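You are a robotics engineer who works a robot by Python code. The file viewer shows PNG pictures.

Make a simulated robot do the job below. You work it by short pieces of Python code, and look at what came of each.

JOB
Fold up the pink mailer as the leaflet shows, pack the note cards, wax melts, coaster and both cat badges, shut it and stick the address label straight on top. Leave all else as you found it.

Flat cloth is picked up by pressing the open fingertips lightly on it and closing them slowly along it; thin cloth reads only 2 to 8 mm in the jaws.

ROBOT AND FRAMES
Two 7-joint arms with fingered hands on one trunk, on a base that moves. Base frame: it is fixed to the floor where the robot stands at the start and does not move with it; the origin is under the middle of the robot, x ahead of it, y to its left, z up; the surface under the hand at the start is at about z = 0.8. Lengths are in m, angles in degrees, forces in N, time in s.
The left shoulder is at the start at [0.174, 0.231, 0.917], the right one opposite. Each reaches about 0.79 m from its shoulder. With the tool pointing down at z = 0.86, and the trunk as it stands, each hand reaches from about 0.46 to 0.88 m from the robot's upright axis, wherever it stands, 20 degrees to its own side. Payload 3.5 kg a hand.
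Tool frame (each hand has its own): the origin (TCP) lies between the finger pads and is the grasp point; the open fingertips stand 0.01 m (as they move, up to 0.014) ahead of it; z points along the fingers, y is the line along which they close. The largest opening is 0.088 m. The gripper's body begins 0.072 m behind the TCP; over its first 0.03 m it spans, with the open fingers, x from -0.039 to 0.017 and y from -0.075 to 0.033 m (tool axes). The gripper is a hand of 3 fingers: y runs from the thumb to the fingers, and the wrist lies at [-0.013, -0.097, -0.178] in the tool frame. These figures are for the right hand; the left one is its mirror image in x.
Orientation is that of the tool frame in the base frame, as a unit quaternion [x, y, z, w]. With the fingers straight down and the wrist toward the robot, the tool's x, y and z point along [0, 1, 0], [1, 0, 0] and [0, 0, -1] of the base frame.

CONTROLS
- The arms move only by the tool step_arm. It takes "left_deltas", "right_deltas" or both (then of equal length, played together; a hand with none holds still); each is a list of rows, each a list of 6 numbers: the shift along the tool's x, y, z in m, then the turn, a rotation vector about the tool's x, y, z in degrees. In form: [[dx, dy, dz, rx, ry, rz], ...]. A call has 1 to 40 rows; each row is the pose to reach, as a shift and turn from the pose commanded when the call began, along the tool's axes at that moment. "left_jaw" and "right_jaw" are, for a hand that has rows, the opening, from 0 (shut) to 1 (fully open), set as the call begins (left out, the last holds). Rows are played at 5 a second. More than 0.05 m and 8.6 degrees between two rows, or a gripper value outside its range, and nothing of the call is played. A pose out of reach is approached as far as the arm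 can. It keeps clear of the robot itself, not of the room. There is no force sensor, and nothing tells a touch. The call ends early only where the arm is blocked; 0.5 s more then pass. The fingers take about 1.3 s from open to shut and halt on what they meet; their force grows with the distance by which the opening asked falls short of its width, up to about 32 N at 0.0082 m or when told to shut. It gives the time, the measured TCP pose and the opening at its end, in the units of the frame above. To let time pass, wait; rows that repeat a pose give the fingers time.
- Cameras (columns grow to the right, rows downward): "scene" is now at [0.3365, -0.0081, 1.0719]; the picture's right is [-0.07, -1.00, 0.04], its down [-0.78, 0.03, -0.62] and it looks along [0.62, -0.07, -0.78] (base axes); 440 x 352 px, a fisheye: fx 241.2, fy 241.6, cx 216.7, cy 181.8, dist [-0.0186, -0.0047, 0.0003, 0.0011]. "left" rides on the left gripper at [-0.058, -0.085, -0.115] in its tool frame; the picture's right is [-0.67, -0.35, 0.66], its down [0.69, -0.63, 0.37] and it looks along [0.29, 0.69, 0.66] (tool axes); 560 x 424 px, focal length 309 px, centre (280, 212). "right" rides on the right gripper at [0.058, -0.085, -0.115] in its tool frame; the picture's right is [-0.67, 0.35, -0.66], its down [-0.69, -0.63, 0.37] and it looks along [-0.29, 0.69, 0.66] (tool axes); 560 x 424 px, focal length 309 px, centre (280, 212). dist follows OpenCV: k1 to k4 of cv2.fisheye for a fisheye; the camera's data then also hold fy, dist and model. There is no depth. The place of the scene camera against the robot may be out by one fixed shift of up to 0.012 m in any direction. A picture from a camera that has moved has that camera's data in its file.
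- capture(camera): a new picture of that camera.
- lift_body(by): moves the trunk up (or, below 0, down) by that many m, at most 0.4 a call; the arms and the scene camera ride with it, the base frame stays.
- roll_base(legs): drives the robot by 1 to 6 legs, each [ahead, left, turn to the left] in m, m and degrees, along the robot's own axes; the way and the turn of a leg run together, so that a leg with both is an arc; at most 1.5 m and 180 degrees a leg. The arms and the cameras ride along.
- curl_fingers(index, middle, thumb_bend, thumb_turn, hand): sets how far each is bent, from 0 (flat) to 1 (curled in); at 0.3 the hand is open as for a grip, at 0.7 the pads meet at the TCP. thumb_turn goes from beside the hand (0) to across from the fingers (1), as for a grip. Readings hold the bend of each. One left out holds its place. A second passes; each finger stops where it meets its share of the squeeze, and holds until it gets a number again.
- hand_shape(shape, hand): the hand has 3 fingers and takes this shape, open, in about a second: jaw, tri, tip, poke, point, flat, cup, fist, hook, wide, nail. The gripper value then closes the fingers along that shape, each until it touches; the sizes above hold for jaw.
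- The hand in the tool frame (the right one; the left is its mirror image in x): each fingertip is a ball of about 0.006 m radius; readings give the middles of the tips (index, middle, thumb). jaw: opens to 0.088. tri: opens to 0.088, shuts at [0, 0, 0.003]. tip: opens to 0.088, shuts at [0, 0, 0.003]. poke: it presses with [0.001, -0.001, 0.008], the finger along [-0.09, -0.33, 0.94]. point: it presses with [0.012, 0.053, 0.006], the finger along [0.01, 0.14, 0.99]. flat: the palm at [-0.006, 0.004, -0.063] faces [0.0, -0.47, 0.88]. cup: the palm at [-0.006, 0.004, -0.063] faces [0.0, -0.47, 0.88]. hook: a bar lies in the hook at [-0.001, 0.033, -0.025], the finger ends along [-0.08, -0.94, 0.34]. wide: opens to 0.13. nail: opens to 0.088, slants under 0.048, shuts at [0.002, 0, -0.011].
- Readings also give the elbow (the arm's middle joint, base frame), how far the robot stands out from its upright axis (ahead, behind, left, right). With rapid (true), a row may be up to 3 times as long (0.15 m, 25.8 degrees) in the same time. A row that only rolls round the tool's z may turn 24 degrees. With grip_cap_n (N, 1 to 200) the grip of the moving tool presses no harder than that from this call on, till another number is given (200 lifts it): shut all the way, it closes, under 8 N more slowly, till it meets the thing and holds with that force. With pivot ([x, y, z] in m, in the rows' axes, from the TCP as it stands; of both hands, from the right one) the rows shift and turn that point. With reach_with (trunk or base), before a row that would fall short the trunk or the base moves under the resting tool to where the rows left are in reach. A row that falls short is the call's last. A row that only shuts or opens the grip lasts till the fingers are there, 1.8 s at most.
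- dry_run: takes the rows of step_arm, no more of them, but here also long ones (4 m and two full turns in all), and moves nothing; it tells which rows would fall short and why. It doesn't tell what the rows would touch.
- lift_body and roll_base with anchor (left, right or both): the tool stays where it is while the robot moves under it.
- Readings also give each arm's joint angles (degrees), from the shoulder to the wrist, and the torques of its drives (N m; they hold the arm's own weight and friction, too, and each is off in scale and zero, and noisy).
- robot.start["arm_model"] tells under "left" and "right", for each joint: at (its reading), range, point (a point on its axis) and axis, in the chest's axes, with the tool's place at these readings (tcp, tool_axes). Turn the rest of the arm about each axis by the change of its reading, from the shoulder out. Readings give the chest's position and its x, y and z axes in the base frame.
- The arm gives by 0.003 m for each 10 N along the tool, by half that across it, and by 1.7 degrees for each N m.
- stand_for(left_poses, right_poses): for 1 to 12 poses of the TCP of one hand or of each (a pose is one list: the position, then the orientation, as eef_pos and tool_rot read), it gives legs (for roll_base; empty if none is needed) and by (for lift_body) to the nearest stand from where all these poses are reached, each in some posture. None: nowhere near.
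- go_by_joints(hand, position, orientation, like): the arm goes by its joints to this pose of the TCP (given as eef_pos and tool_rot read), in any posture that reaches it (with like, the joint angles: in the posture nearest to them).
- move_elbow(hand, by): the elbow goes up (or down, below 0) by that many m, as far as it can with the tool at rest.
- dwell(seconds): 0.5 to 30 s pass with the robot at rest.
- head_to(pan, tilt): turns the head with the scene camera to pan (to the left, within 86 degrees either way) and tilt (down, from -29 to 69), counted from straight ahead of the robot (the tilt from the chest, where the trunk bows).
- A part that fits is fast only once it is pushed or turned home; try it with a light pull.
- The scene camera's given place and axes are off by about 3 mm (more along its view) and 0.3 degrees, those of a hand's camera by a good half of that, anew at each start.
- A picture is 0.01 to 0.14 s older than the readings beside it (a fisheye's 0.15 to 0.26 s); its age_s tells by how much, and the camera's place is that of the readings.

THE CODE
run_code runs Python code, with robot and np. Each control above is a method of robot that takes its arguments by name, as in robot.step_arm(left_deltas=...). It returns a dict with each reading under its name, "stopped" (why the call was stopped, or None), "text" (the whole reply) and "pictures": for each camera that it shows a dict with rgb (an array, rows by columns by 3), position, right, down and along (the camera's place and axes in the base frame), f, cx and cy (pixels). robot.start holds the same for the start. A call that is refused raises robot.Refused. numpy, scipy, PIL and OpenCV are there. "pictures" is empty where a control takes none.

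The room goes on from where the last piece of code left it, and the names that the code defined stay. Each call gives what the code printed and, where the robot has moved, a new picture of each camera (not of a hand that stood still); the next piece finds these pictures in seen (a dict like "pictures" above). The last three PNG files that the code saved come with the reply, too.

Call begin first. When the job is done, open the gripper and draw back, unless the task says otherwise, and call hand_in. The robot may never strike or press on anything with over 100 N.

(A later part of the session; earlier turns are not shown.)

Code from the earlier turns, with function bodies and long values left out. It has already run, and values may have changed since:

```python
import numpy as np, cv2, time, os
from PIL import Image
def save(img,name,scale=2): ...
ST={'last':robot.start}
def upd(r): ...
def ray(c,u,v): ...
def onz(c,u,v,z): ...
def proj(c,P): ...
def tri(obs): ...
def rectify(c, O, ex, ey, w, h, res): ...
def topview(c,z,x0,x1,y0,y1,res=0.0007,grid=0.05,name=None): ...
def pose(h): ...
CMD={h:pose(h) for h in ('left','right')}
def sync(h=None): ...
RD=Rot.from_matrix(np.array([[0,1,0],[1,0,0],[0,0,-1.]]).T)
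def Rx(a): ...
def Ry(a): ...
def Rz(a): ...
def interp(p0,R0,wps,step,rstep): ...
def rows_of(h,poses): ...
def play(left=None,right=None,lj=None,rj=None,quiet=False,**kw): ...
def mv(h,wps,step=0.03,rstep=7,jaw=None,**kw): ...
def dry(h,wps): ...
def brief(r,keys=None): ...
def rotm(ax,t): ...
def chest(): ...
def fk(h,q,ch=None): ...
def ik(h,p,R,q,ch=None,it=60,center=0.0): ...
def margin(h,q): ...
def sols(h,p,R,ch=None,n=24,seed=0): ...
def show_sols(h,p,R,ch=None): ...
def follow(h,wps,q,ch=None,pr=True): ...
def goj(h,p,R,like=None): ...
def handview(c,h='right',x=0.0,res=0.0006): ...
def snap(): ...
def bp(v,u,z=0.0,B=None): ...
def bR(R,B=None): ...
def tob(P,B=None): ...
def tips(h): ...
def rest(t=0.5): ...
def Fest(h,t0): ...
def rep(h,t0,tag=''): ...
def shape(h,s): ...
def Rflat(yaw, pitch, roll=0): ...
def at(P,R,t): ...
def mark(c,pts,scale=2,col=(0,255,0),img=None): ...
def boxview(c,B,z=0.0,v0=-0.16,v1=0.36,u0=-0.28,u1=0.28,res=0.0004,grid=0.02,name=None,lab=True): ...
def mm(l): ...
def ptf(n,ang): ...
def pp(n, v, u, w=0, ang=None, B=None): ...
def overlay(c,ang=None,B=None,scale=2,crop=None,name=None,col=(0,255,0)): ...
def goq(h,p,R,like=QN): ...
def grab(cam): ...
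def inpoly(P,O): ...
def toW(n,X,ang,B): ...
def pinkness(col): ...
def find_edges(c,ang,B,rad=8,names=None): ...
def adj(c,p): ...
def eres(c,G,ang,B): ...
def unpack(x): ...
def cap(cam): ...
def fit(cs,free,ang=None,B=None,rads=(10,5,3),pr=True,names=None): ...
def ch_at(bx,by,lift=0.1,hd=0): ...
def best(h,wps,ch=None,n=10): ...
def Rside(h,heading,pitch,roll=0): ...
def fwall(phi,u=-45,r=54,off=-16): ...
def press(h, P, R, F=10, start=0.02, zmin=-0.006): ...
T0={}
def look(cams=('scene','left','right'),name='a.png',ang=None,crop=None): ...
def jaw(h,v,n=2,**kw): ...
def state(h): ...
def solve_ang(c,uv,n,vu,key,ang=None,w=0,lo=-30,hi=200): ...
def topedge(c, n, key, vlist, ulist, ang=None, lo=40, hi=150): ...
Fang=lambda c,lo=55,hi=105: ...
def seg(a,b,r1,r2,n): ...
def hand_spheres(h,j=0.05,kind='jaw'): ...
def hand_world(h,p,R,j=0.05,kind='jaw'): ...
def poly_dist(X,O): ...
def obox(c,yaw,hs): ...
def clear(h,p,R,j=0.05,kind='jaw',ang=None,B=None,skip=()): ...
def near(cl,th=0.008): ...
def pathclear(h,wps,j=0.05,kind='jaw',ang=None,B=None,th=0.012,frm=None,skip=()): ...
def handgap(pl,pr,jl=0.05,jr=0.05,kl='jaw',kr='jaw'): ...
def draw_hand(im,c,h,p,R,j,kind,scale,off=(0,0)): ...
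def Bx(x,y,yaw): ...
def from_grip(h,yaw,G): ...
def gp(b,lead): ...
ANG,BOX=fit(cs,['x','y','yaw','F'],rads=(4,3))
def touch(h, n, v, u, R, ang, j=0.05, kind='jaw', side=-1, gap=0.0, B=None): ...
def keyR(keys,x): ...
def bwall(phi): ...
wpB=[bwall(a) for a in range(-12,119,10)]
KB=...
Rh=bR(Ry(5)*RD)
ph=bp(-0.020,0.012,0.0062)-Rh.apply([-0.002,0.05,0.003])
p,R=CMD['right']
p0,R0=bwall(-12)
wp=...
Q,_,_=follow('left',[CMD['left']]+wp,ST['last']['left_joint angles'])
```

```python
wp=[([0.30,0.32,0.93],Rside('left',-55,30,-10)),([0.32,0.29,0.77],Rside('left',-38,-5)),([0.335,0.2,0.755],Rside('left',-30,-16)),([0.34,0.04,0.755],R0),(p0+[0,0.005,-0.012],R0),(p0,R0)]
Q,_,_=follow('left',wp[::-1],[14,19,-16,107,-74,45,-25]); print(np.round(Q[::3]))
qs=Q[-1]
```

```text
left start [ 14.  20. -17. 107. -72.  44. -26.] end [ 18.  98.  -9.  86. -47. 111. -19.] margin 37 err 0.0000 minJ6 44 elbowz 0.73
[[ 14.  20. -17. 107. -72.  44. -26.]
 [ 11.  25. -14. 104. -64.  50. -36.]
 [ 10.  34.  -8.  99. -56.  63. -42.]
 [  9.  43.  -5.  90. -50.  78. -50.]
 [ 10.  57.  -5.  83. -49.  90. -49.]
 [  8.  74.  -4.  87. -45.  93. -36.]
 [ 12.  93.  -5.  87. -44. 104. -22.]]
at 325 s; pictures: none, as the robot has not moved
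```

```python
jaw('left',0.05)
Q,_,_=follow('left',[wp[0],([0.33,0.30,1.03],Rside('left',-55,45,-10))],qs)
goj('left',[0.33,0.30,1.03],Rside('left',-55,45,-10),Q[-1]); rest(); sync('left')
print(dry('left',wp)); state('right')
```

```text
left start [ 19.  97. -11.  86. -47. 110. -19.] end [ 62.  96. -30.  80. -65. 123.   6.] margin 41 err 0.0000 minJ6 110 elbowz 1.05
left [0.3301, 0.2999, 1.0303] [60.4, 96.1, -27.3, 81.2, -64.5, 122.9, 6.5] None
every row is in reach
left fingertips at the last pose, as now bent (base frame): [[0.348, -0.018, 0.772], [0.344, -0.016, 0.785], [0.352, -0.001, 0.775]]
right F [-0.5 -3.6 11.9] err [2.  0.5 5.8] tool tips [[5.0, 50.0, 2.0], [-8.0, 50.0, 3.0], [0.0, -50.0, 1.0]] box tips [[-20.0, 17.0, 8.0], [-20.0, 3.0, 6.0], [-119.0, 12.0, 16.0]]
at 334 s; pictures: scene, left
```

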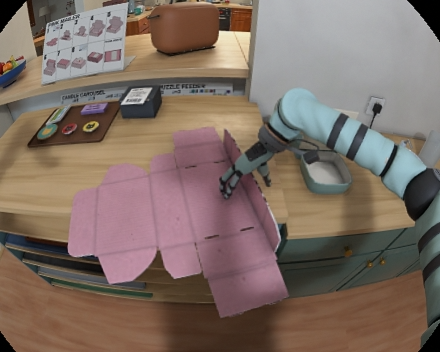

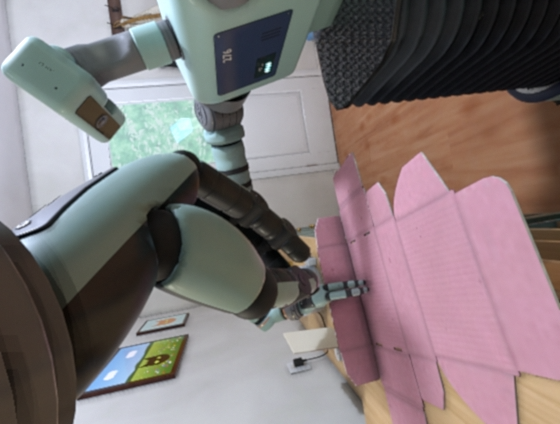

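```python
r=mv('left',wp,step=0.02,rstep=5); r=rest(); T0['left']=r['left_joint torques']; print(r['left_joint angles'])
print(dry('left',[bwall(a) for a in range(-5,119,10)])[:150])
if not r.get('bad'):
    mv('left',[bwall(a) for a in range(-5,46,5)],quiet=True); state('left')
ANG['B']=45
cs=look(('scene','right'),crop=(70,100,320,290))
```

```text
left at [ 0.3467 -0.0082  0.7774] err mm [ 1.2 -0.3  1.9] deg 0.2 open 0.0047
[25.2, 42.1, -39.9, 108.1, -9.5, 25.7, -66.8]
every row is in reach
left fingertips at the last pose, as now bent (base frame): [[0.394, -0.064, 0.857], [0.405, -0.067, 0.866], [0.406, -0.053, 0.8
left F [ -8.1  -0.4 -11.2] err [ 0.1 -0.3  0.5] tool tips [[-5.0, 9.0, 3.0], [8.0, 7.0, 3.0], [-0.0, -9.0, 1.0]] box tips [[115.0, 68.0, 19.0], [114.0, 64.0, 32.0], [125.0, 53.0, 23.0]]
at 345 s; pictures: scene, right, left, a.png
```

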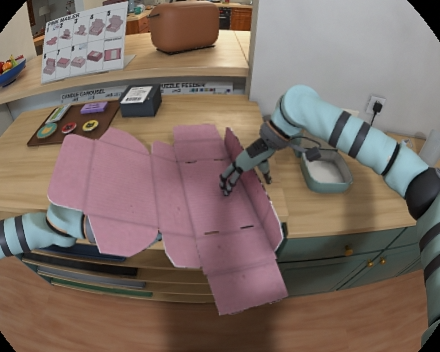

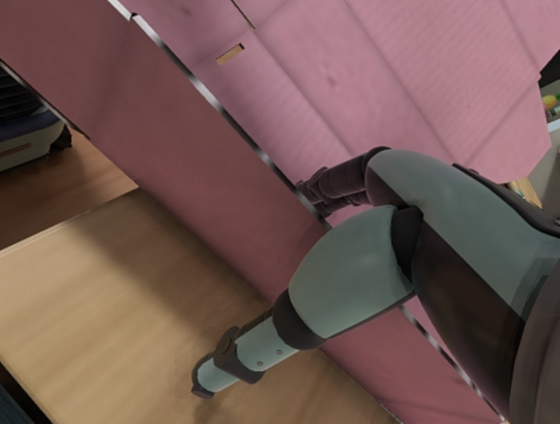

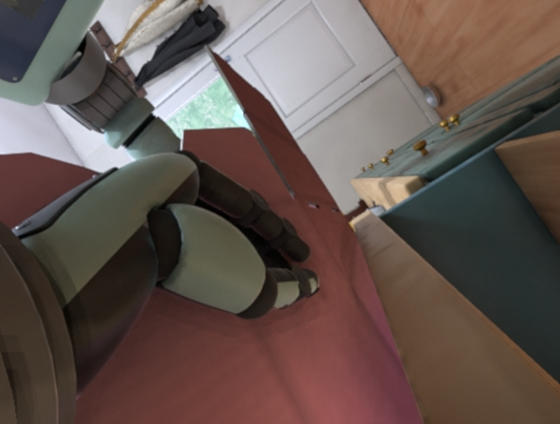

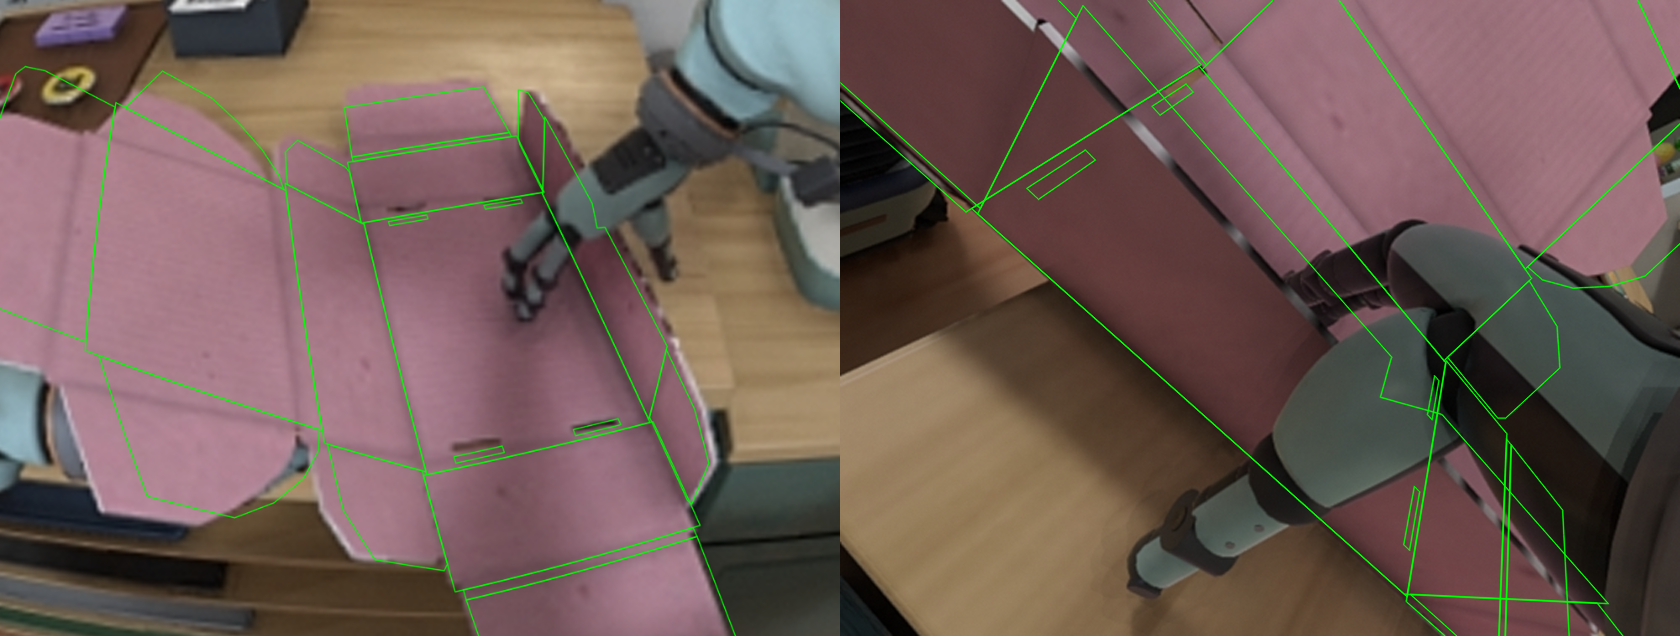

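```python
state('right')
mv('left',[bwall(a) for a in range(50,91,4)],quiet=True); state('left'); state('right')
ANG['B']=90
cs=look(('scene','right'),crop=(110,80,320,239))
```

```text
right F [-1.1 -2.3 22.3] err [ 1.9  0.4 10.1] tool tips [[5.0, 50.0, 2.0], [-9.0, 50.0, 3.0], [0.0, -50.0, 1.0]] box tips [[-20.0, 17.0, 13.0], [-20.0, 3.0, 12.0], [-120.0, 12.0, 19.0]]
left F [-12.6   8.5  -4. ] err [ 0.4 -0.3  0.9] tool tips [[-5.0, 9.0, 3.0], [9.0, 8.0, 3.0], [-0.0, -9.0, 1.0]] box tips [[82.0, 34.0, 53.0], [77.0, 25.0, 63.0], [90.0, 18.0, 50.0]]
right F [ 1.3  0.4 10.5] err [1.4 1.4 5.1] tool tips [[5.0, 50.0, 2.0], [-10.0, 50.0, 3.0], [0.0, -50.0, 1.0]] box tips [[-19.0, 17.0, 7.0], [-19.0, 2.0, 6.0], [-118.0, 13.0, 15.0]]
at 349 s; pictures: scene, right, left, a.png
```

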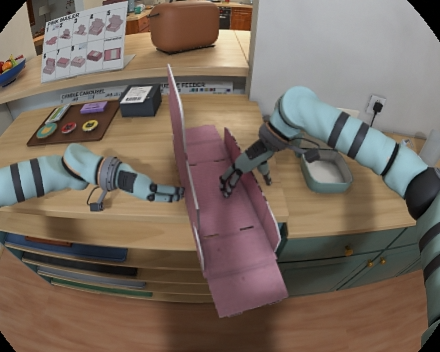

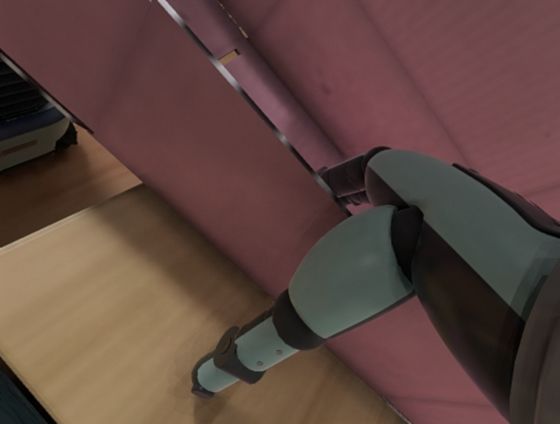

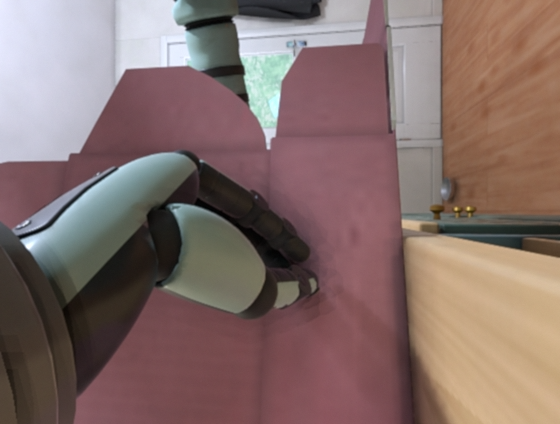

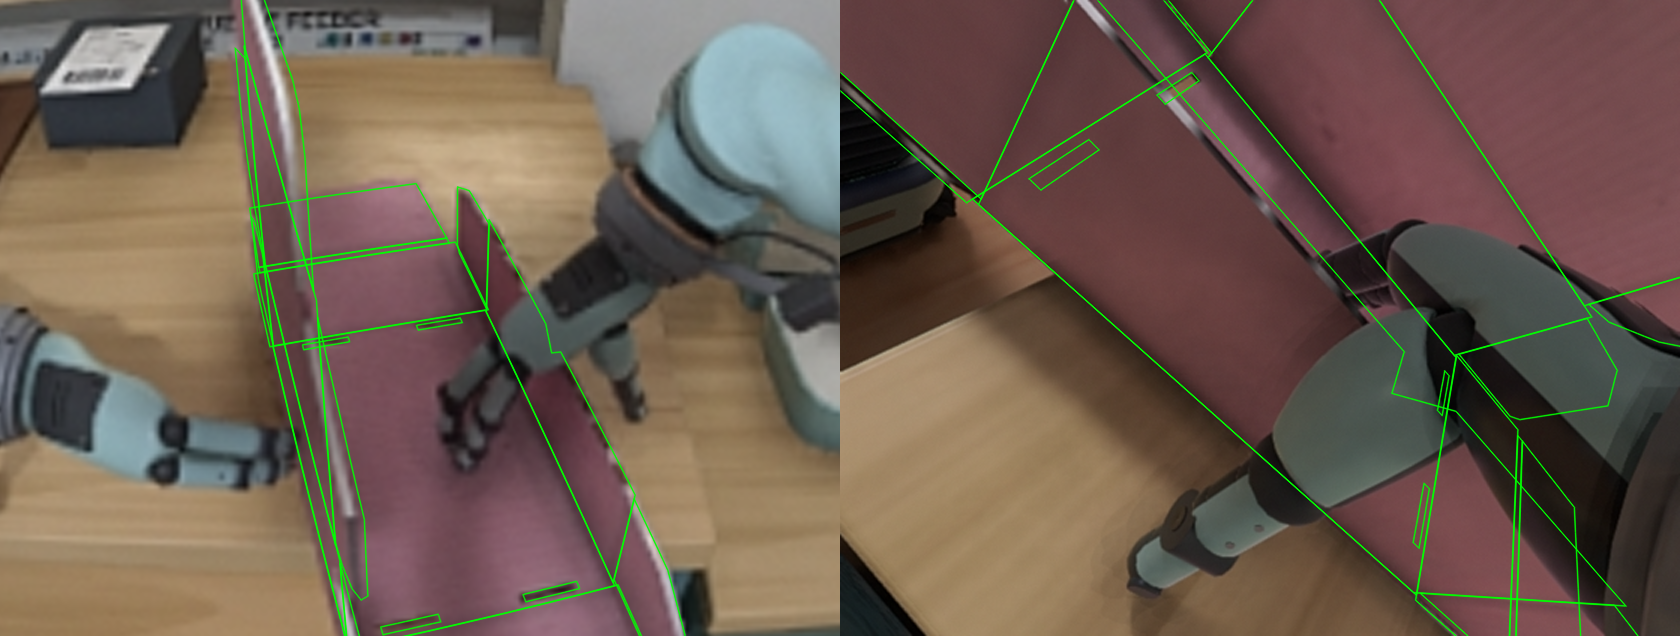

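```python
mv('left',[bwall(a) for a in range(93,114,4)],quiet=True); rest(25); state('right')
c1_=cap('scene'); a1,b1=fit([c1_],['x','y','yaw','B','lid'],{**ANG,'B':112},rads=(8,5,3))
mv('left',[bwall(a) for a in range(109,69,-4)],quiet=True); rest(1)
c2_=cap('scene'); cl=cap('left'); a2,b2=fit([c2_,cl],['x','y','yaw','B','lid'],{**ANG,'B':90},rads=(8,5,3))
Image.fromarray(np.hstack([overlay(c1_,a1,b1,scale=3,crop=(110,40,320,325)),overlay(c2_,a2,b2,scale=3,crop=(110,40,320,325))])).save('a.png')
```

```text
right F [-1.5 -0.9 12.4] err [1.  1.5 5.3] tool tips [[5.0, 50.0, 2.0], [-9.0, 50.0, 4.0], [0.0, -50.0, 1.0]] box tips [[-19.0, 17.0, 8.0], [-18.0, 3.0, 6.0], [-118.0, 13.0, 15.0]]
fit [ 0.4342 -0.1101  0.8032] yaw 100.1 {'B': 111.6, 'lid': -2.6} res [0.3] {'base': 25, 'F': 19, 'B': 25, 'lid': 1, 'T': 37, 'eFL': 16, 'SL': 5, 'IL': 7, 'eBR': 9, 'wR': 22, 'SR': 11, 'IR': 18}
fit [ 0.4398 -0.1084  0.8032] yaw 100.9 {'B': 85.7, 'lid': -0.8} res [0.43, 0.61] {'base': 49, 'F': 26, 'B': 49, 'lid': 10, 'T': 1, 'eFL': 14, 'eBL': 21, 'wL': 34, 'SL': 20, 'IL': 28, 'eFR': 5, 'eBR': 5, 'SR': 12, 'IR': 28}
at 380 s; pictures: scene, left, a.png
```

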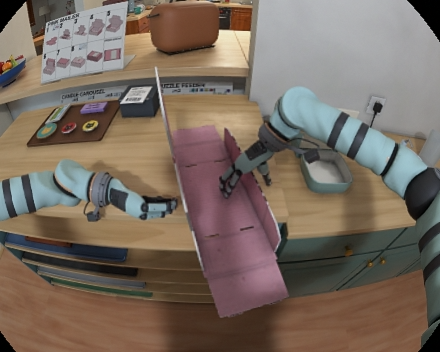

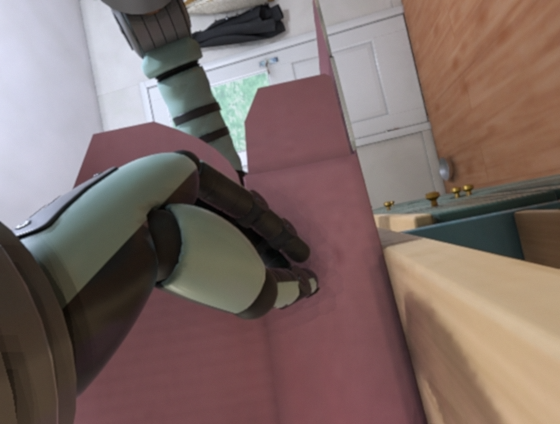

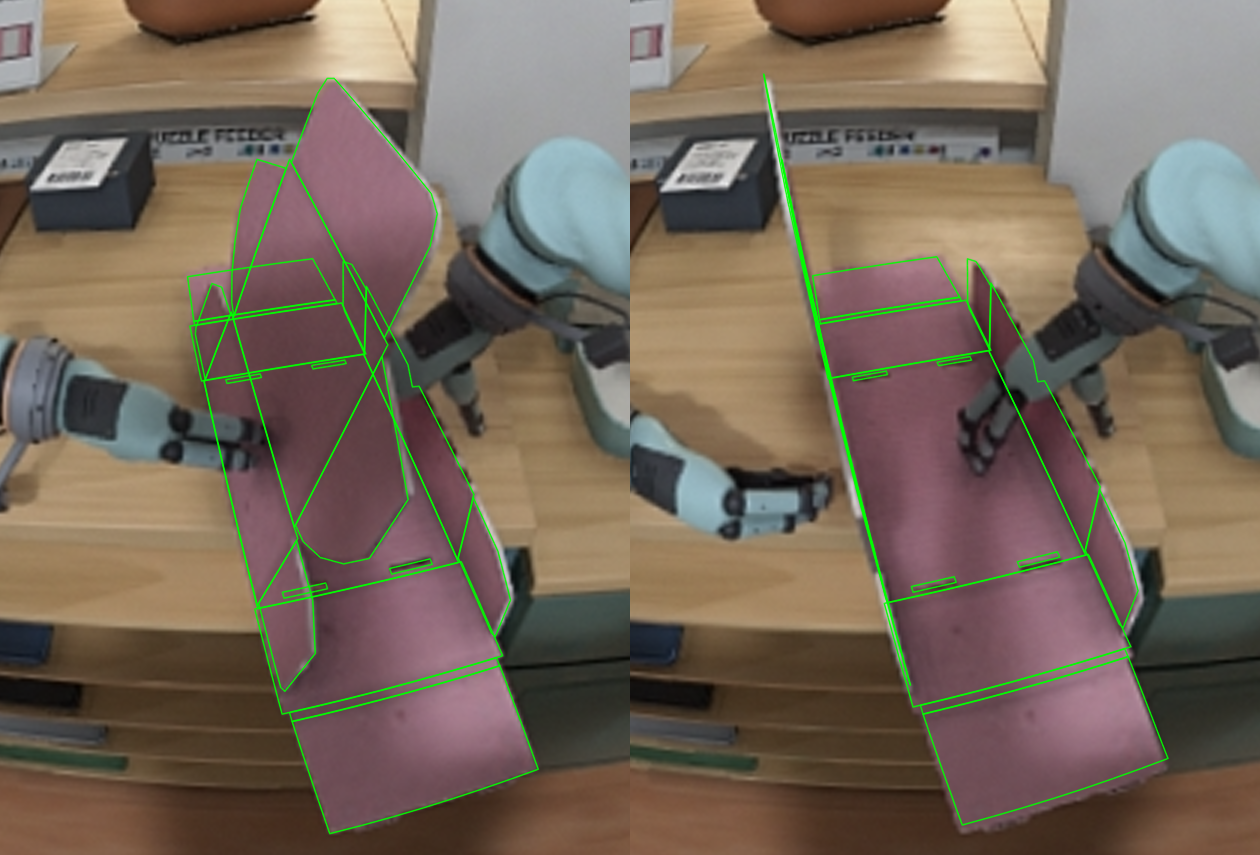

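```python
mv('left',[bwall(a) for a in list(range(74,119,4))+[119]],quiet=True); rest(20)
c1_=cap('scene'); a1,b1=fit([c1_],['x','y','yaw','B','lid'],{**ANG,'B':118,'lid':-2},rads=(5,3))
mv('left',[bwall(a) for a in range(115,74,-4)],quiet=True); rest(1)
c2_=cap('scene'); a2,b2=fit([c2_],['B','lid'],{**ANG,'B':91},b1,rads=(8,5,3))
ANG,BOX=a2,b2
overlay(c2_,a2,b2,scale=3,crop=(110,40,320,325),name='a.png');
```

```text
fit [ 0.4342 -0.1105  0.8032] yaw 100.2 {'B': 119.6, 'lid': -4.2} res [0.3] {'base': 25, 'F': 13, 'B': 24, 'lid': 2, 'T': 34, 'eFL': 15, 'wL': 5, 'SL': 4, 'IL': 8, 'eBR': 3, 'wR': 22, 'SR': 11, 'IR': 20}
fit [ 0.4342 -0.1105  0.8032] yaw 100.2 {'B': 93.2, 'lid': -1.6} res [0.2] {'base': 34, 'F': 25, 'B': 33, 'T': 26, 'eFL': 13, 'eBL': 7, 'SL': 7, 'IL': 6, 'eFR': 7, 'eBR': 16, 'wR': 12, 'SR': 10, 'IR': 28}
at 406 s; pictures: scene, a.png
```

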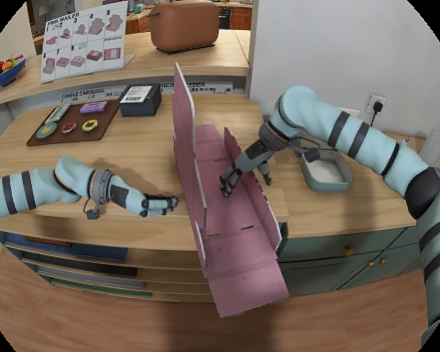

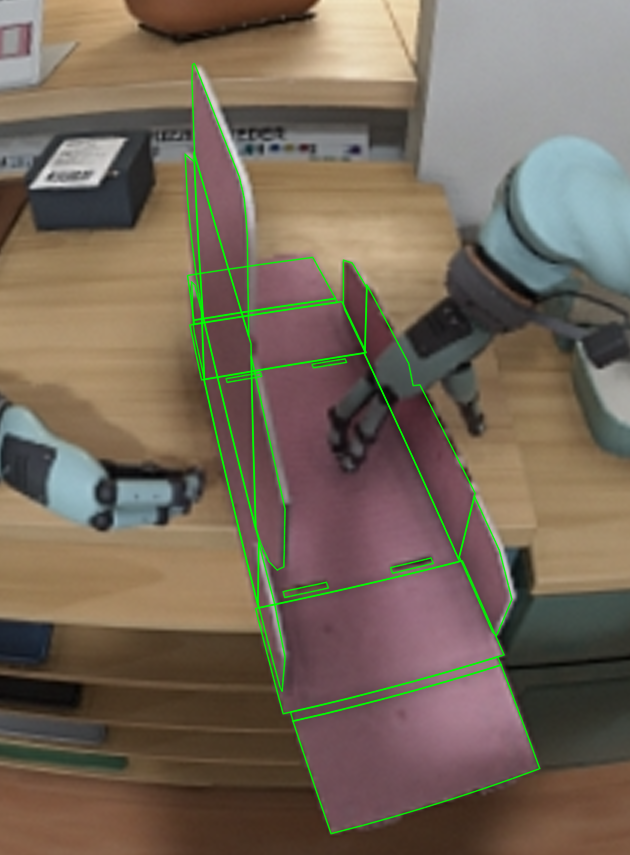

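```python
p,R=CMD['left']
wp=[(p+[-0.02,0.06,0.03],R),([0.36,0.25,1.0],Rside('left',-55,45,-20))]
pathclear('left',wp,th=0.02); mv('left',wp)
p,R=CMD['right']
Rg=bR(RD); G=np.array([-0.0685,-0.03,0.047])
mv('right',[(p+[0,0,0.02],R),(p+[0,0,0.07],R),(bp(G[0],G[1],0.10),Rg)],step=0.015,quiet=True)
jaw('right',0.45)
cs=[cap('scene'),cap('right')]; ANG,BOX=fit(cs,['x','y','yaw','F','B'],rads=(5,3))
Rg=bR(RD)
mv('right',[(bp(*G),Rg)],step=0.015); r=rest(); T0['right']=r['right_joint torques']
r=jaw('right',0,grip_cap_n=30); state('right')
wp=[gp(Bx(0.455,-0.09,90),0),gp(Bx(0.47,-0.06,70),-3),gp(Bx(0.475,-0.02,45),-5)]
print(dry('right',wp)[:100])
mv('right',wp,step=0.008,rstep=2)
c=cap('scene'); ANG,BOX=fit([c],['x','y','yaw'],B=from_grip('right',45,G),rads=(14,8,4))
cs=look(('scene',))
```

```text
left n=31 
left at [0.3637 0.2513 1.0013] err mm [3.7 1.3 1.3] deg 0.4 open 0.0063
fit [ 0.437  -0.1104  0.8032] yaw 100.2 {'F': 92.4, 'B': 93.1} res [0.24, 1.3] {'base': 31, 'F': 23, 'B': 30, 'T': 25, 'eFL': 15, 'eBL': 9, 'SL': 8, 'IL': 11, 'eBR': 8, 'wR': 12, 'SR': 9, 'IR': 42}
right at [ 0.4795 -0.1715  0.8521] err mm [0.8 1.  1.9] deg 0.2 open 0.0394
right F [0.  0.5 0.4] err [0.9 1.  1.9] tool tips [[5.0, 2.0, 4.0], [-10.0, 3.0, 3.0], [0.0, -7.0, 2.0]] box tips [[-65.0, -26.0, 45.0], [-65.0, -41.0, 46.0], [-74.0, -31.0, 47.0]]
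every row is in reach
right fingertips at the last pose, as now bent (base frame): [[0.447, -0.084, 
right at [ 0.4486 -0.0895  0.8512] err mm [ 0.8  0.2 -0. ] deg 0.2 open 0.0
fit [ 0.4654 -0.0175  0.8032] yaw 49.5 {} res [0.72] {'base': 22, 'F': 22, 'lid': 1, 'T': 32, 'eBL': 15, 'wL': 22, 'SL': 13, 'IL': 24, 'eBR': 11, 'wR': 21, 'IR': 3}
at 426 s; pictures: scene, right, left, a.png
```

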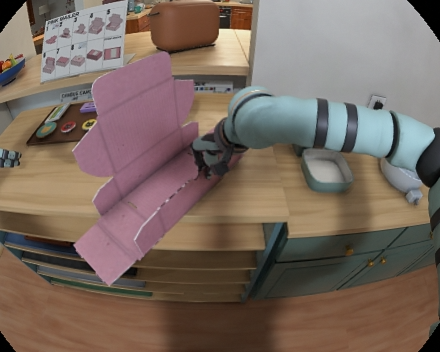

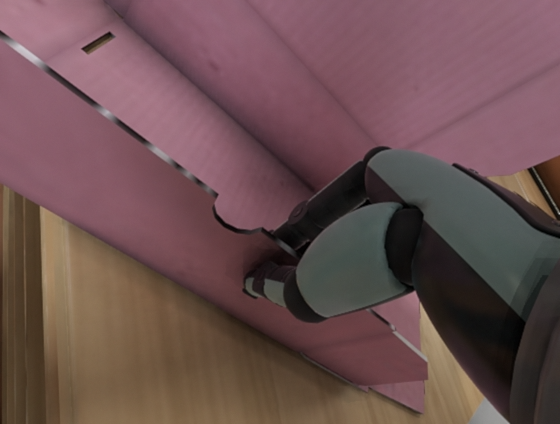

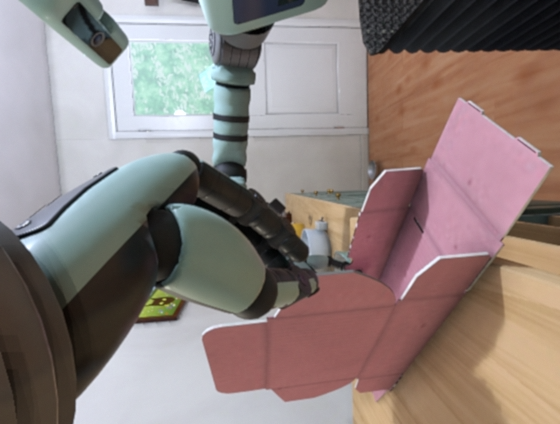

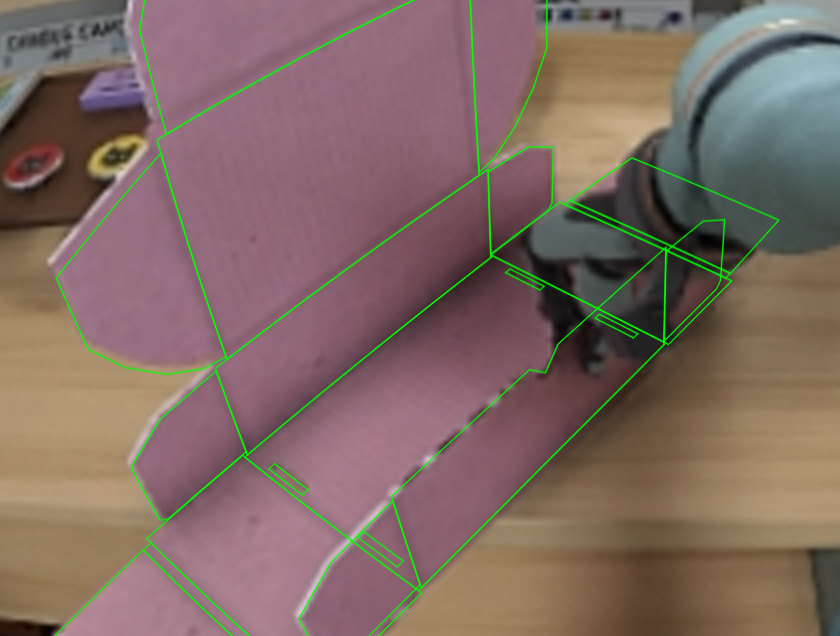

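```python
G=tob(pose('right')[0]); print(G); G[2]=0.047
wp=[gp(Bx(0.47,0.01,25),-8),gp(Bx(0.46,0.04,-4),-8)]
print(dry('right',wp)[:200])
mv('right',wp,step=0.008,rstep=2); print(ST['last']['right_joint angles'])
c=cap('scene'); ANG,BOX=fit([c],['x','y','yaw'],B=from_grip('right',-4,G),rads=(14,8,4))
cs=look(('scene',))
```

```text
[-0.0657 -0.0339  0.048 ]
every row is in reach
right fingertips at the last pose, as now bent (base frame): [[0.395, 0.016, 0.848], [0.395, 0.002, 0.848], [0.386, 0.013, 0.849]]
right at [0.3919 0.012  0.8517] err mm [-0.2  1.3  0.5] deg 0.3 open 0.0
[123.1, 24.7, -94.8, 92.9, 99.0, -96.4, 139.8]
fit [0.4602 0.0367 0.8032] yaw -6.4 {} res [0.49] {'base': 35, 'F': 34, 'lid': 2, 'T': 36, 'wL': 16, 'SL': 11, 'IL': 39, 'eBR': 1, 'wR': 4, 'SR': 12, 'IR': 42}
at 432 s; pictures: scene, right, a.png
```

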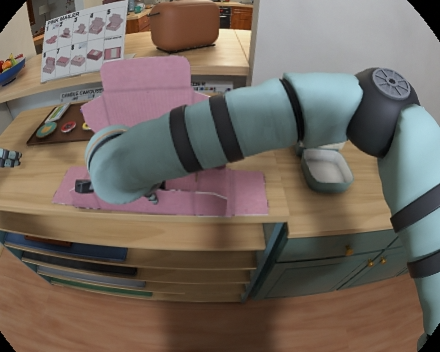

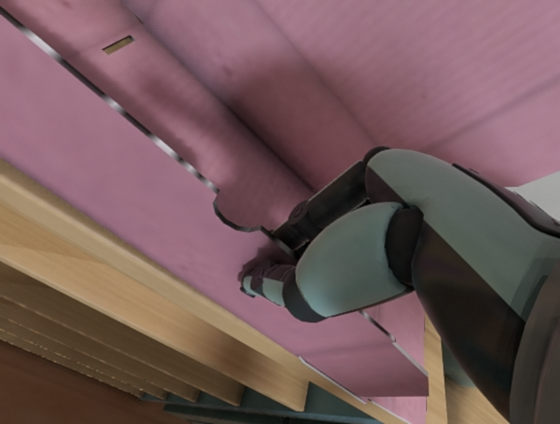

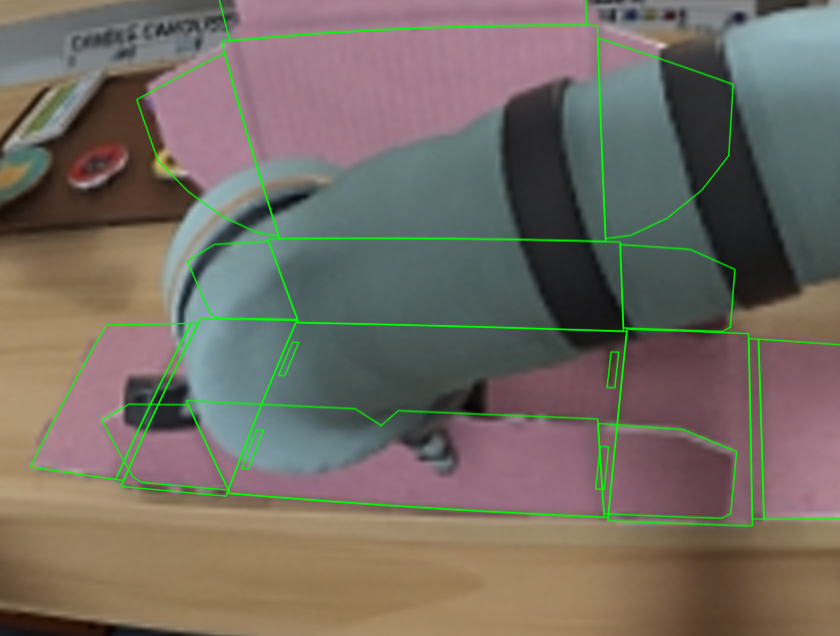

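```python
G=tob(pose('right')[0]); G[2]=0.047
mv('right',[gp(Bx(0.433,0.04,-4),0)],step=0.006,rstep=2)
jaw('right',0.45); p,R=CMD['right']
mv('right',[(p+[0,0,0.08],R),([0.33,-0.2,1.0],Rz(35)*RD)],quiet=True)
r=upd(robot.roll_base(legs=[[0.02,0.10,0]])); rest(); sync(); print(ST['last']['robot x, y, heading'])
upd(robot.head_to(pan=0,tilt=30)); rest()
cs=[cap('scene'),cap('right')]; ANG,BOX=fit(cs,['x','y','yaw','F','B','lid'],B=Bx(0.433,0.04,-4),rads=(10,5,3))
cs=look(('scene','right'))
```

```text
right at [0.3677 0.0135 0.8511] err mm [ 1.9  1.1 -0.1] deg 0.3 open 0.0
[-0.1276, 0.0401, -0.2]
fit [0.4377 0.0348 0.8032] yaw -11.4 {'F': 92.4, 'B': 88.3, 'lid': -0.8} res [0.43, 0.7] {'base': 70, 'F': 68, 'lid': 3, 'T': 38, 'eBL': 29, 'wL': 31, 'SL': 24, 'IL': 80, 'eBR': 20, 'wR': 16, 'SR': 24, 'IR': 53}
at 442 s; pictures: scene, right, left, a.png
```

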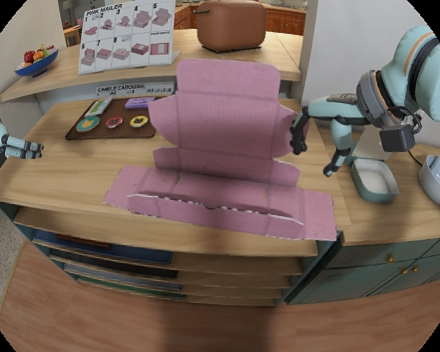

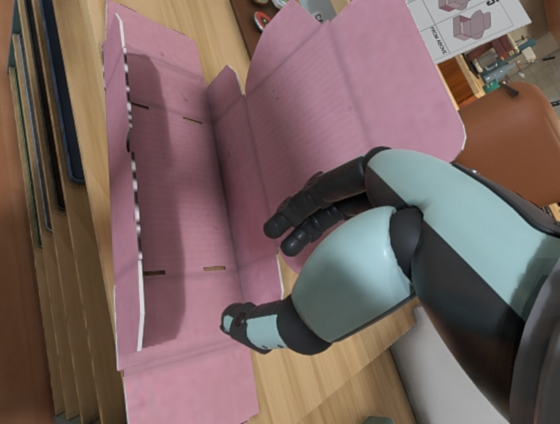

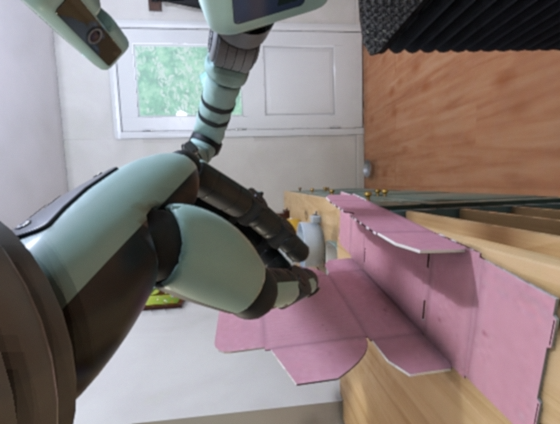

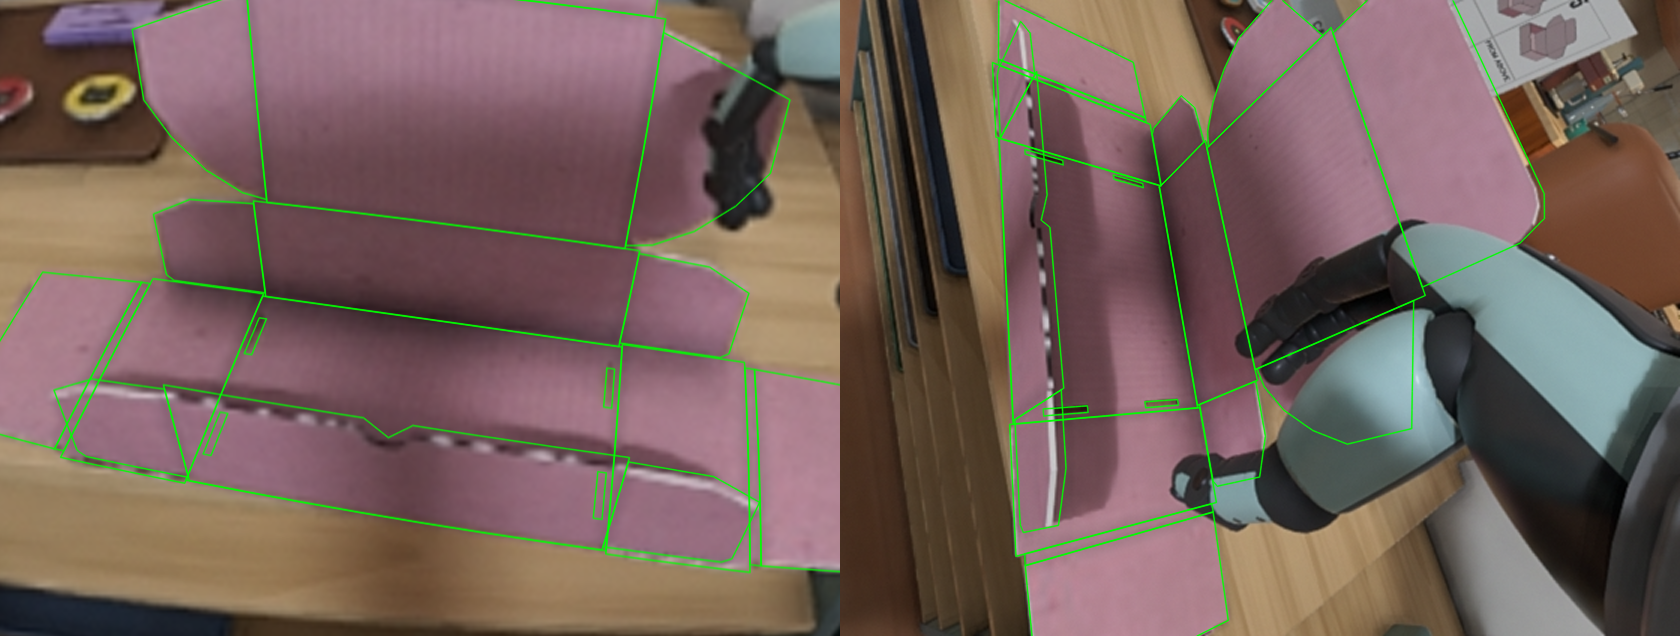

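```python
ANG['F']=90
def other(h): return 'left' if h=='right' else 'right'
def sgn(h): return 1 if h=='right' else -1
def Rb(h,heading,pitch,roll=-90): return bR(Rside(h,sgn(h)*heading,pitch,roll))  # heading toward the box's middle
EK={'F':[(0,45,50),(60,72,50),(118,100,50)],'B':[(0,112,42),(60,100,42),(118,78,45)]}
def earpose(h,w,a,gap=0.0,r=46,z=40):
    sn='R' if h=='right' else 'L'; n='e'+w+sn; s=-sgn(h)
    R=keyR([(k[0],Rb(h,k[1],k[2])) for k in EK[w]],a)
    return touch(h,n,(69+z)*(1 if w=='B' else -1),s*(106+r),R,{**ANG,n:a},gap=gap),R
def holdB(h,u=0.032,v=-0.008,yaw=82):
    return bp(v,-sgn(h)*u,0.009),bR(Rz(sgn(h)*yaw)*RD)
phl,Rhl=holdB('left')
print(near(clear('left',phl,Rhl,1,skip=('base','table')),0.03))
for w in 'FB':
    for a in (0,30,60,90,105,118):
        p,R=earpose('right',w,a); an={**ANG,'e'+w+'R':a}
        if w=='B': an['eFR']=92
        print(w,a,near(clear('right',p,R,ang=an),0.015),handgap((phl,Rhl),(p,R),1,0.05))
    for o in best('right',[earpose('right',w,a) for a in range(0,119,10)])[:2]: print(o)
for o in best('left',[(phl+[0,0,0.1],Rhl),(phl,Rhl)])[:3]: print(o)
print(ST['last']['left_joint angles'],ST['last']['right_joint angles'])
```

```text
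thumbtip/SL:20
F 0 middle/eFR:-1 middletip/eFR:0 index/eFR:9 indextip/eFR:10 (130, 'index', 'indextip')
F 30 middle/eFR:-1 middletip/eFR:0 index/eFR:6 indextip/eFR:7 (121, 'index', 'indextip')
F 60 middle/eFR:-1 middletip/eFR:-0 index/eFR:2 indextip/eFR:3 (103, 'index', 'indextip')
F 90 index/eFR:-1 indextip/eFR:0 middle/eFR:0 middletip/eFR:1 thumbtip/eFR:14 (79, 'index', 'middletip')
F 105 index/eFR:-1 indextip/eFR:0 middle/eFR:2 middletip/eFR:3 thumbtip/eFR:14 (65, 'index', 'middletip')
F 118 index/eFR:-1 indextip/eFR:-0 middle/eFR:4 middletip/eFR:4 thumbtip/eFR:14 (54, 'index', 'middletip')
B 0 index/eBR:-0 indextip/eBR:0 thumbtip/eBR:9 middle/eBR:13 middletip/eBR:13 thumb/eBR:14 (129, 'middle', 'indextip')
B 30 indextip/eBR:0 index/eBR:0 middletip/eBR:10 middle/eBR:10 thumbtip/eBR:12 middle/wR:13 (121, 'middle', 'indextip')
B 60 indextip/eBR:0 index/eBR:1 middletip/eBR:5 middle/eBR:6 thumbtip/eBR:13 (105, 'middle', 'indextip')
B 90 indextip/eBR:0 middletip/eBR:0 index/eBR:1 middle/eBR:1 thumbtip/eBR:12 (80, 'middle', 'indextip')
B 105 middletip/eBR:0 middle/eBR:1 indextip/eBR:2 index/eBR:3 thumbtip/eBR:13 indextip/eFR:14 index/eFR:14 (68, 'middle', 'indextip')
B 118 middletip/eBR:0 middle/eBR:1 indextip/eBR:4 index/eBR:4 thumbtip/eBR:14 (57, 'middle', 'indextip')
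(np.float64(23.978640139441815), array([  91.,   42., -102.,   26., -118., -123.,  -69.]), array([  95.,   74., -103.,  101., -125.,  -39., -132.]), 39)
(np.float64(23.808115215910842), array([ 85.,  42., -73.,  26., -48., 122.,  32.]), array([ 62.,  69., -55., 100., -18.,  30.,  75.]), 30)
(np.float64(57.19247549207394), array([113.,  51., -85.,  83., -68.,  68., 114.]), array([102.,  48., -87.,  83., -71.,  59., 114.]), 59)
(np.float64(39.055606787273746), array([  85.,   35.,  -33.,   82.,  125., -109.,   -1.]), array([  74.,   31.,  -34.,   82.,  114., -101.,  -11.]), 101)
(np.float64(6.064261057529507), array([ 144.,   38., -140.,   82., -152.,  -55.,  -74.]), array([ 134.,   34., -141.,   82., -150.,  -44.,  -87.]), 44)
[101.8, 98.8, -83.8, 87.6, -39.4, 98.7, 14.6] [113.4, 82.6, -67.3, 125.7, 115.2, -78.1, 61.7]
at 442 s; pictures: none, as the robot has not moved
```

```python
EK['F']=[(0,72,45),(60,82,48),(118,100,50)]
for a in (0,30,60):
    p,R=earpose('right','F',a); print(a,near(clear('right',p,R,ang={**ANG,'eFR':a}),0.015))
for o in best('right',[earpose('right','F',a) for a in range(0,119,10)])[:4]: print(o)
for o in best('right',[earpose('right','B',a) for a in range(0,119,10)])[:4]: print(o)
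def earpath(h,w,amax=118):
    p,R=earpose(h,w,0,gap=0.015); d=R.apply([0,0,1])
    return [(p-d*0.07+[0,0,0.02],R),(p-d*0.03,R),(p,R)],[earpose(h,w,a) for a in list(range(0,amax,6))+[amax]]
apF,sF=earpath('right','F'); apB,sB=earpath('right','B')
pathclear('right',apF,th=0.025)
print(dry('right',apF+sF[::2])[:300]); follow('right',[CMD['right']]+apF+sF,ST['last']['right_joint angles'])
wl=[(phl+[-0.02,0.05,0.14],Rhl),(phl+[0,0,0.09],Rhl),(phl,Rhl)]
pathclear('left',wl,j=1,th=0.025); print(dry('left',wl)[:200]); follow('left',[CMD['left']]+wl,ST['last']['left_joint angles']);
```

```text
0 middle/eFR:-0 middletip/eFR:0 thumbtip/eFR:12 index/eFR:13 indextip/eFR:13
30 middle/eFR:-0 middletip/eFR:0 index/eFR:10 indextip/eFR:10
60 middle/eFR:-0 middletip/eFR:0 index/eFR:5 indextip/eFR:5
(np.float64(14.031036086740329), array([ 15.,  46.,  -2., 130., 104., -46., -26.]), array([ 43.,  27.,   2.,  96., 128., -98., -26.]), 46)
(np.float64(14.024265640536754), array([  15.,   34.,    4.,  130., -110.,   61.,  126.]), array([ 47.,  48., -20.,  96., -79.,  71.,  97.]), 61)
(np.float64(13.198484596775302), array([ 28.,  80., -31., 131., -16.,   7.,  80.]), array([ 67.,  69., -59.,  98., -32.,  49.,  76.]), 7)
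(np.float64(12.743130048011523), array([  35.,   85.,  -41.,  131., -139.,   -9., -147.]), array([ 108.,   70., -117.,   98., -134.,  -53., -117.]), 9)
(np.float64(23.978640139441815), array([  91.,   42., -102.,   26., -118., -123.,  -69.]), array([  95.,   74., -103.,  101., -125.,  -39., -132.]), 39)
(np.float64(23.808115215910842), array([ 85.,  42., -73.,  26., -48., 122.,  32.]), array([ 62.,  69., -55., 100., -18.,  30.,  75.]), 30)
(np.float64(15.108482421741883), array([  77.,   26.,   20.,   25.,  148., -148.,  -33.]), array([ 41.,  14.,  14.,  99., 111., -94., -24.]), 94)
right n=22 middle/eFR:15@21 middletip/eFR:15@21
every row is in reach
right fingertips at the last pose, as now bent (base frame): [[0.394, -0.037, 0.858], [0.409, -0.037, 0.858], [0.398, -0.078, 0.825]]
right start [112.  82. -66. 125. 115. -79.  61.] end [ 81.  70. -77.  96. -17.  50.  64.] margin 1 err 0.0028 minJ6 3 elbowz 1.00
left n=41 indextip/base:0@40 middletip/base:0@40 thumbtip/base:1@40 indextip/table:3@40 middletip/table:3@40 thumbtip/table:4@40 index/base:14@40 middle/base:14@40 index/table:16@40 middle/table:16@40 thumb/base:19@40 thumbtip/SL:20@40 thumb/table:22@40
every row is in reach
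left fingertips at the last pose, as now bent (base frame): [[0.43, 0.062, 0.809], [0.444, 0.06, 0.809], [0.435, 0.079, 0.81]]
left start [100.  98. -81.  87. -40.  99.  15.] end [102.  48. -85.  83. -73.  59. 114.] margin 45 err 0.0000 minJ6 59 elbowz 1.05
at 442 s; pictures: scene
```

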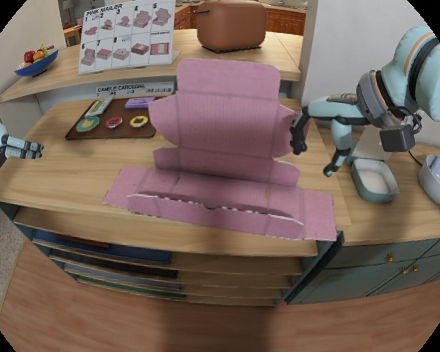

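```python
mv('left',wl[:2],jaw=1,rstep=5); rest()
press('left',phl,Rhl,F=10,zmin=-0.008)
p,R=earpose('right','F',0,gap=0.015)
apF=[(p+[0,-0.03,0.09],R),(p+[0,-0.005,0.03],R),(p,R)]
pathclear('right',apF,th=0.02)
r=mv('right',apF,jaw=0.05,step=0.02,rstep=4); rest(); print(ST['last']['right_joint angles'])
print(dry('right',sF[::2])[:200])
if not r['bad']:
    mv('right',sF[:11],quiet=True); rest()
    ANG['eFR']=60
cs=look(('scene','right'))
```

```text
left at [0.4362 0.0692 0.9012] err mm [ 0.   1.5 -1. ] deg 0.3 open 0.0879
left press dz -0.006 F [-1.6  3.2 11.7] tips [[-6.0, -16.0, 7.0], [8.0, -15.0, 6.0], [-15.0, 83.0, 7.0]]
right n=24 middletip/eFR:14@20 middle/eFR:15@22
right at [ 0.3071 -0.0925  0.8445] err mm [1.3 1.2 1.3] deg 0.4 open 0.0066
[12.2, 45.2, -1.4, 133.9, 100.6, -46.2, -23.5]
every row is in reach
right fingertips at the last pose, as now bent (base frame): [[0.393, -0.05, 0.847], [0.407, -0.051, 0.847], [0.398, -0.064, 0.837]]
at 461 s; pictures: scene, right, left, a.png
```

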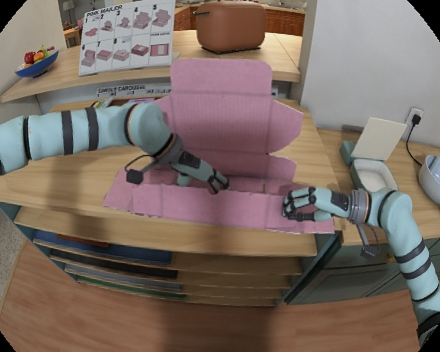

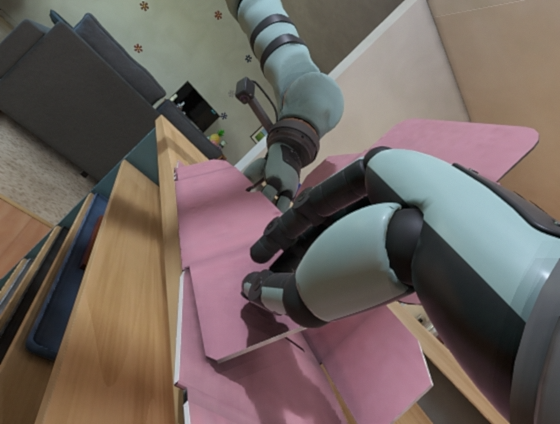

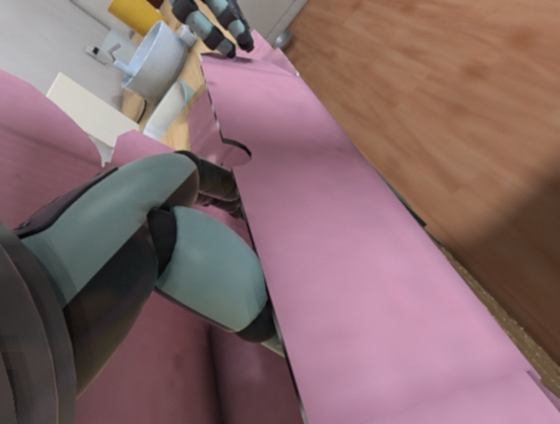

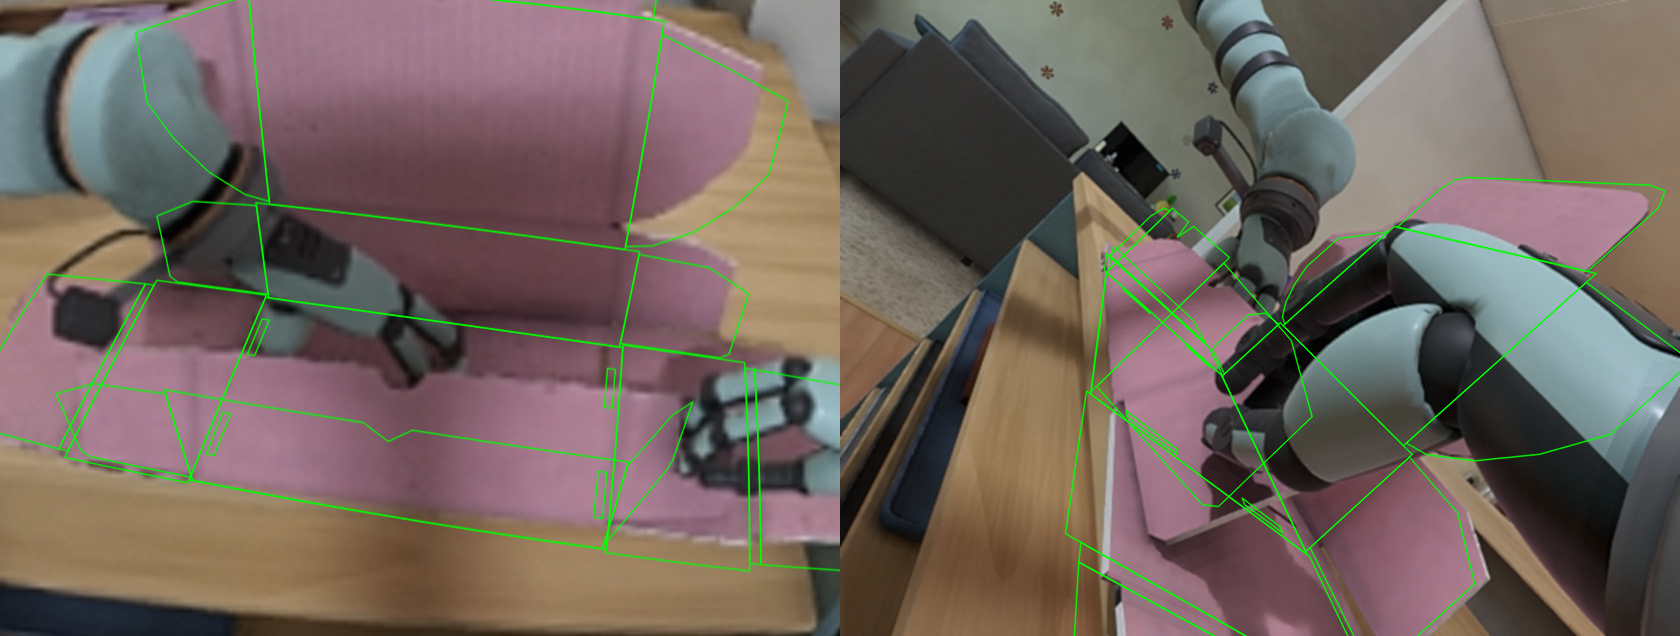

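```python
cs0=cs
T0['right']=ST['last']['right_joint torques']
mv('right',sF[:10][::-1]+[apF[-1],apF[-2]],quiet=True); state('right')
cs=[cap('scene'),cap('right'),cap('left')]
ANG['eFR']=5
ANG,BOX=fit(cs,['x','y','yaw','B','F','eFR'],B={**BOX,'yaw':-8},rads=(12,8,5,3))
cs=look(('scene','right'))
```

```text
right F [14.8 10.2  0. ] err [ 0.2  1.8 -0.3] tool tips [[5.0, 8.0, 3.0], [-10.0, 10.0, 4.0], [-0.0, -9.0, 2.0]] box tips [[-105.0, -146.0, 73.0], [-91.0, -149.0, 74.0], [-104.0, -160.0, 62.0]]
fit [0.4451 0.0361 0.8032] yaw -8.3 {'B': 88.4, 'F': 90.0, 'eFR': 8.5} res [0.57, 1.4, 0.57] {'base': 91, 'F': 104, 'lid': 2, 'T': 36, 'wL': 16, 'SL': 24, 'IL': 50, 'eBR': 36, 'wR': 41, 'SR': 30, 'IR': 62, 'eFL': 16, 'eBL': 3, 'eFR': 8}
at 465 s; pictures: scene, right, a.png
```

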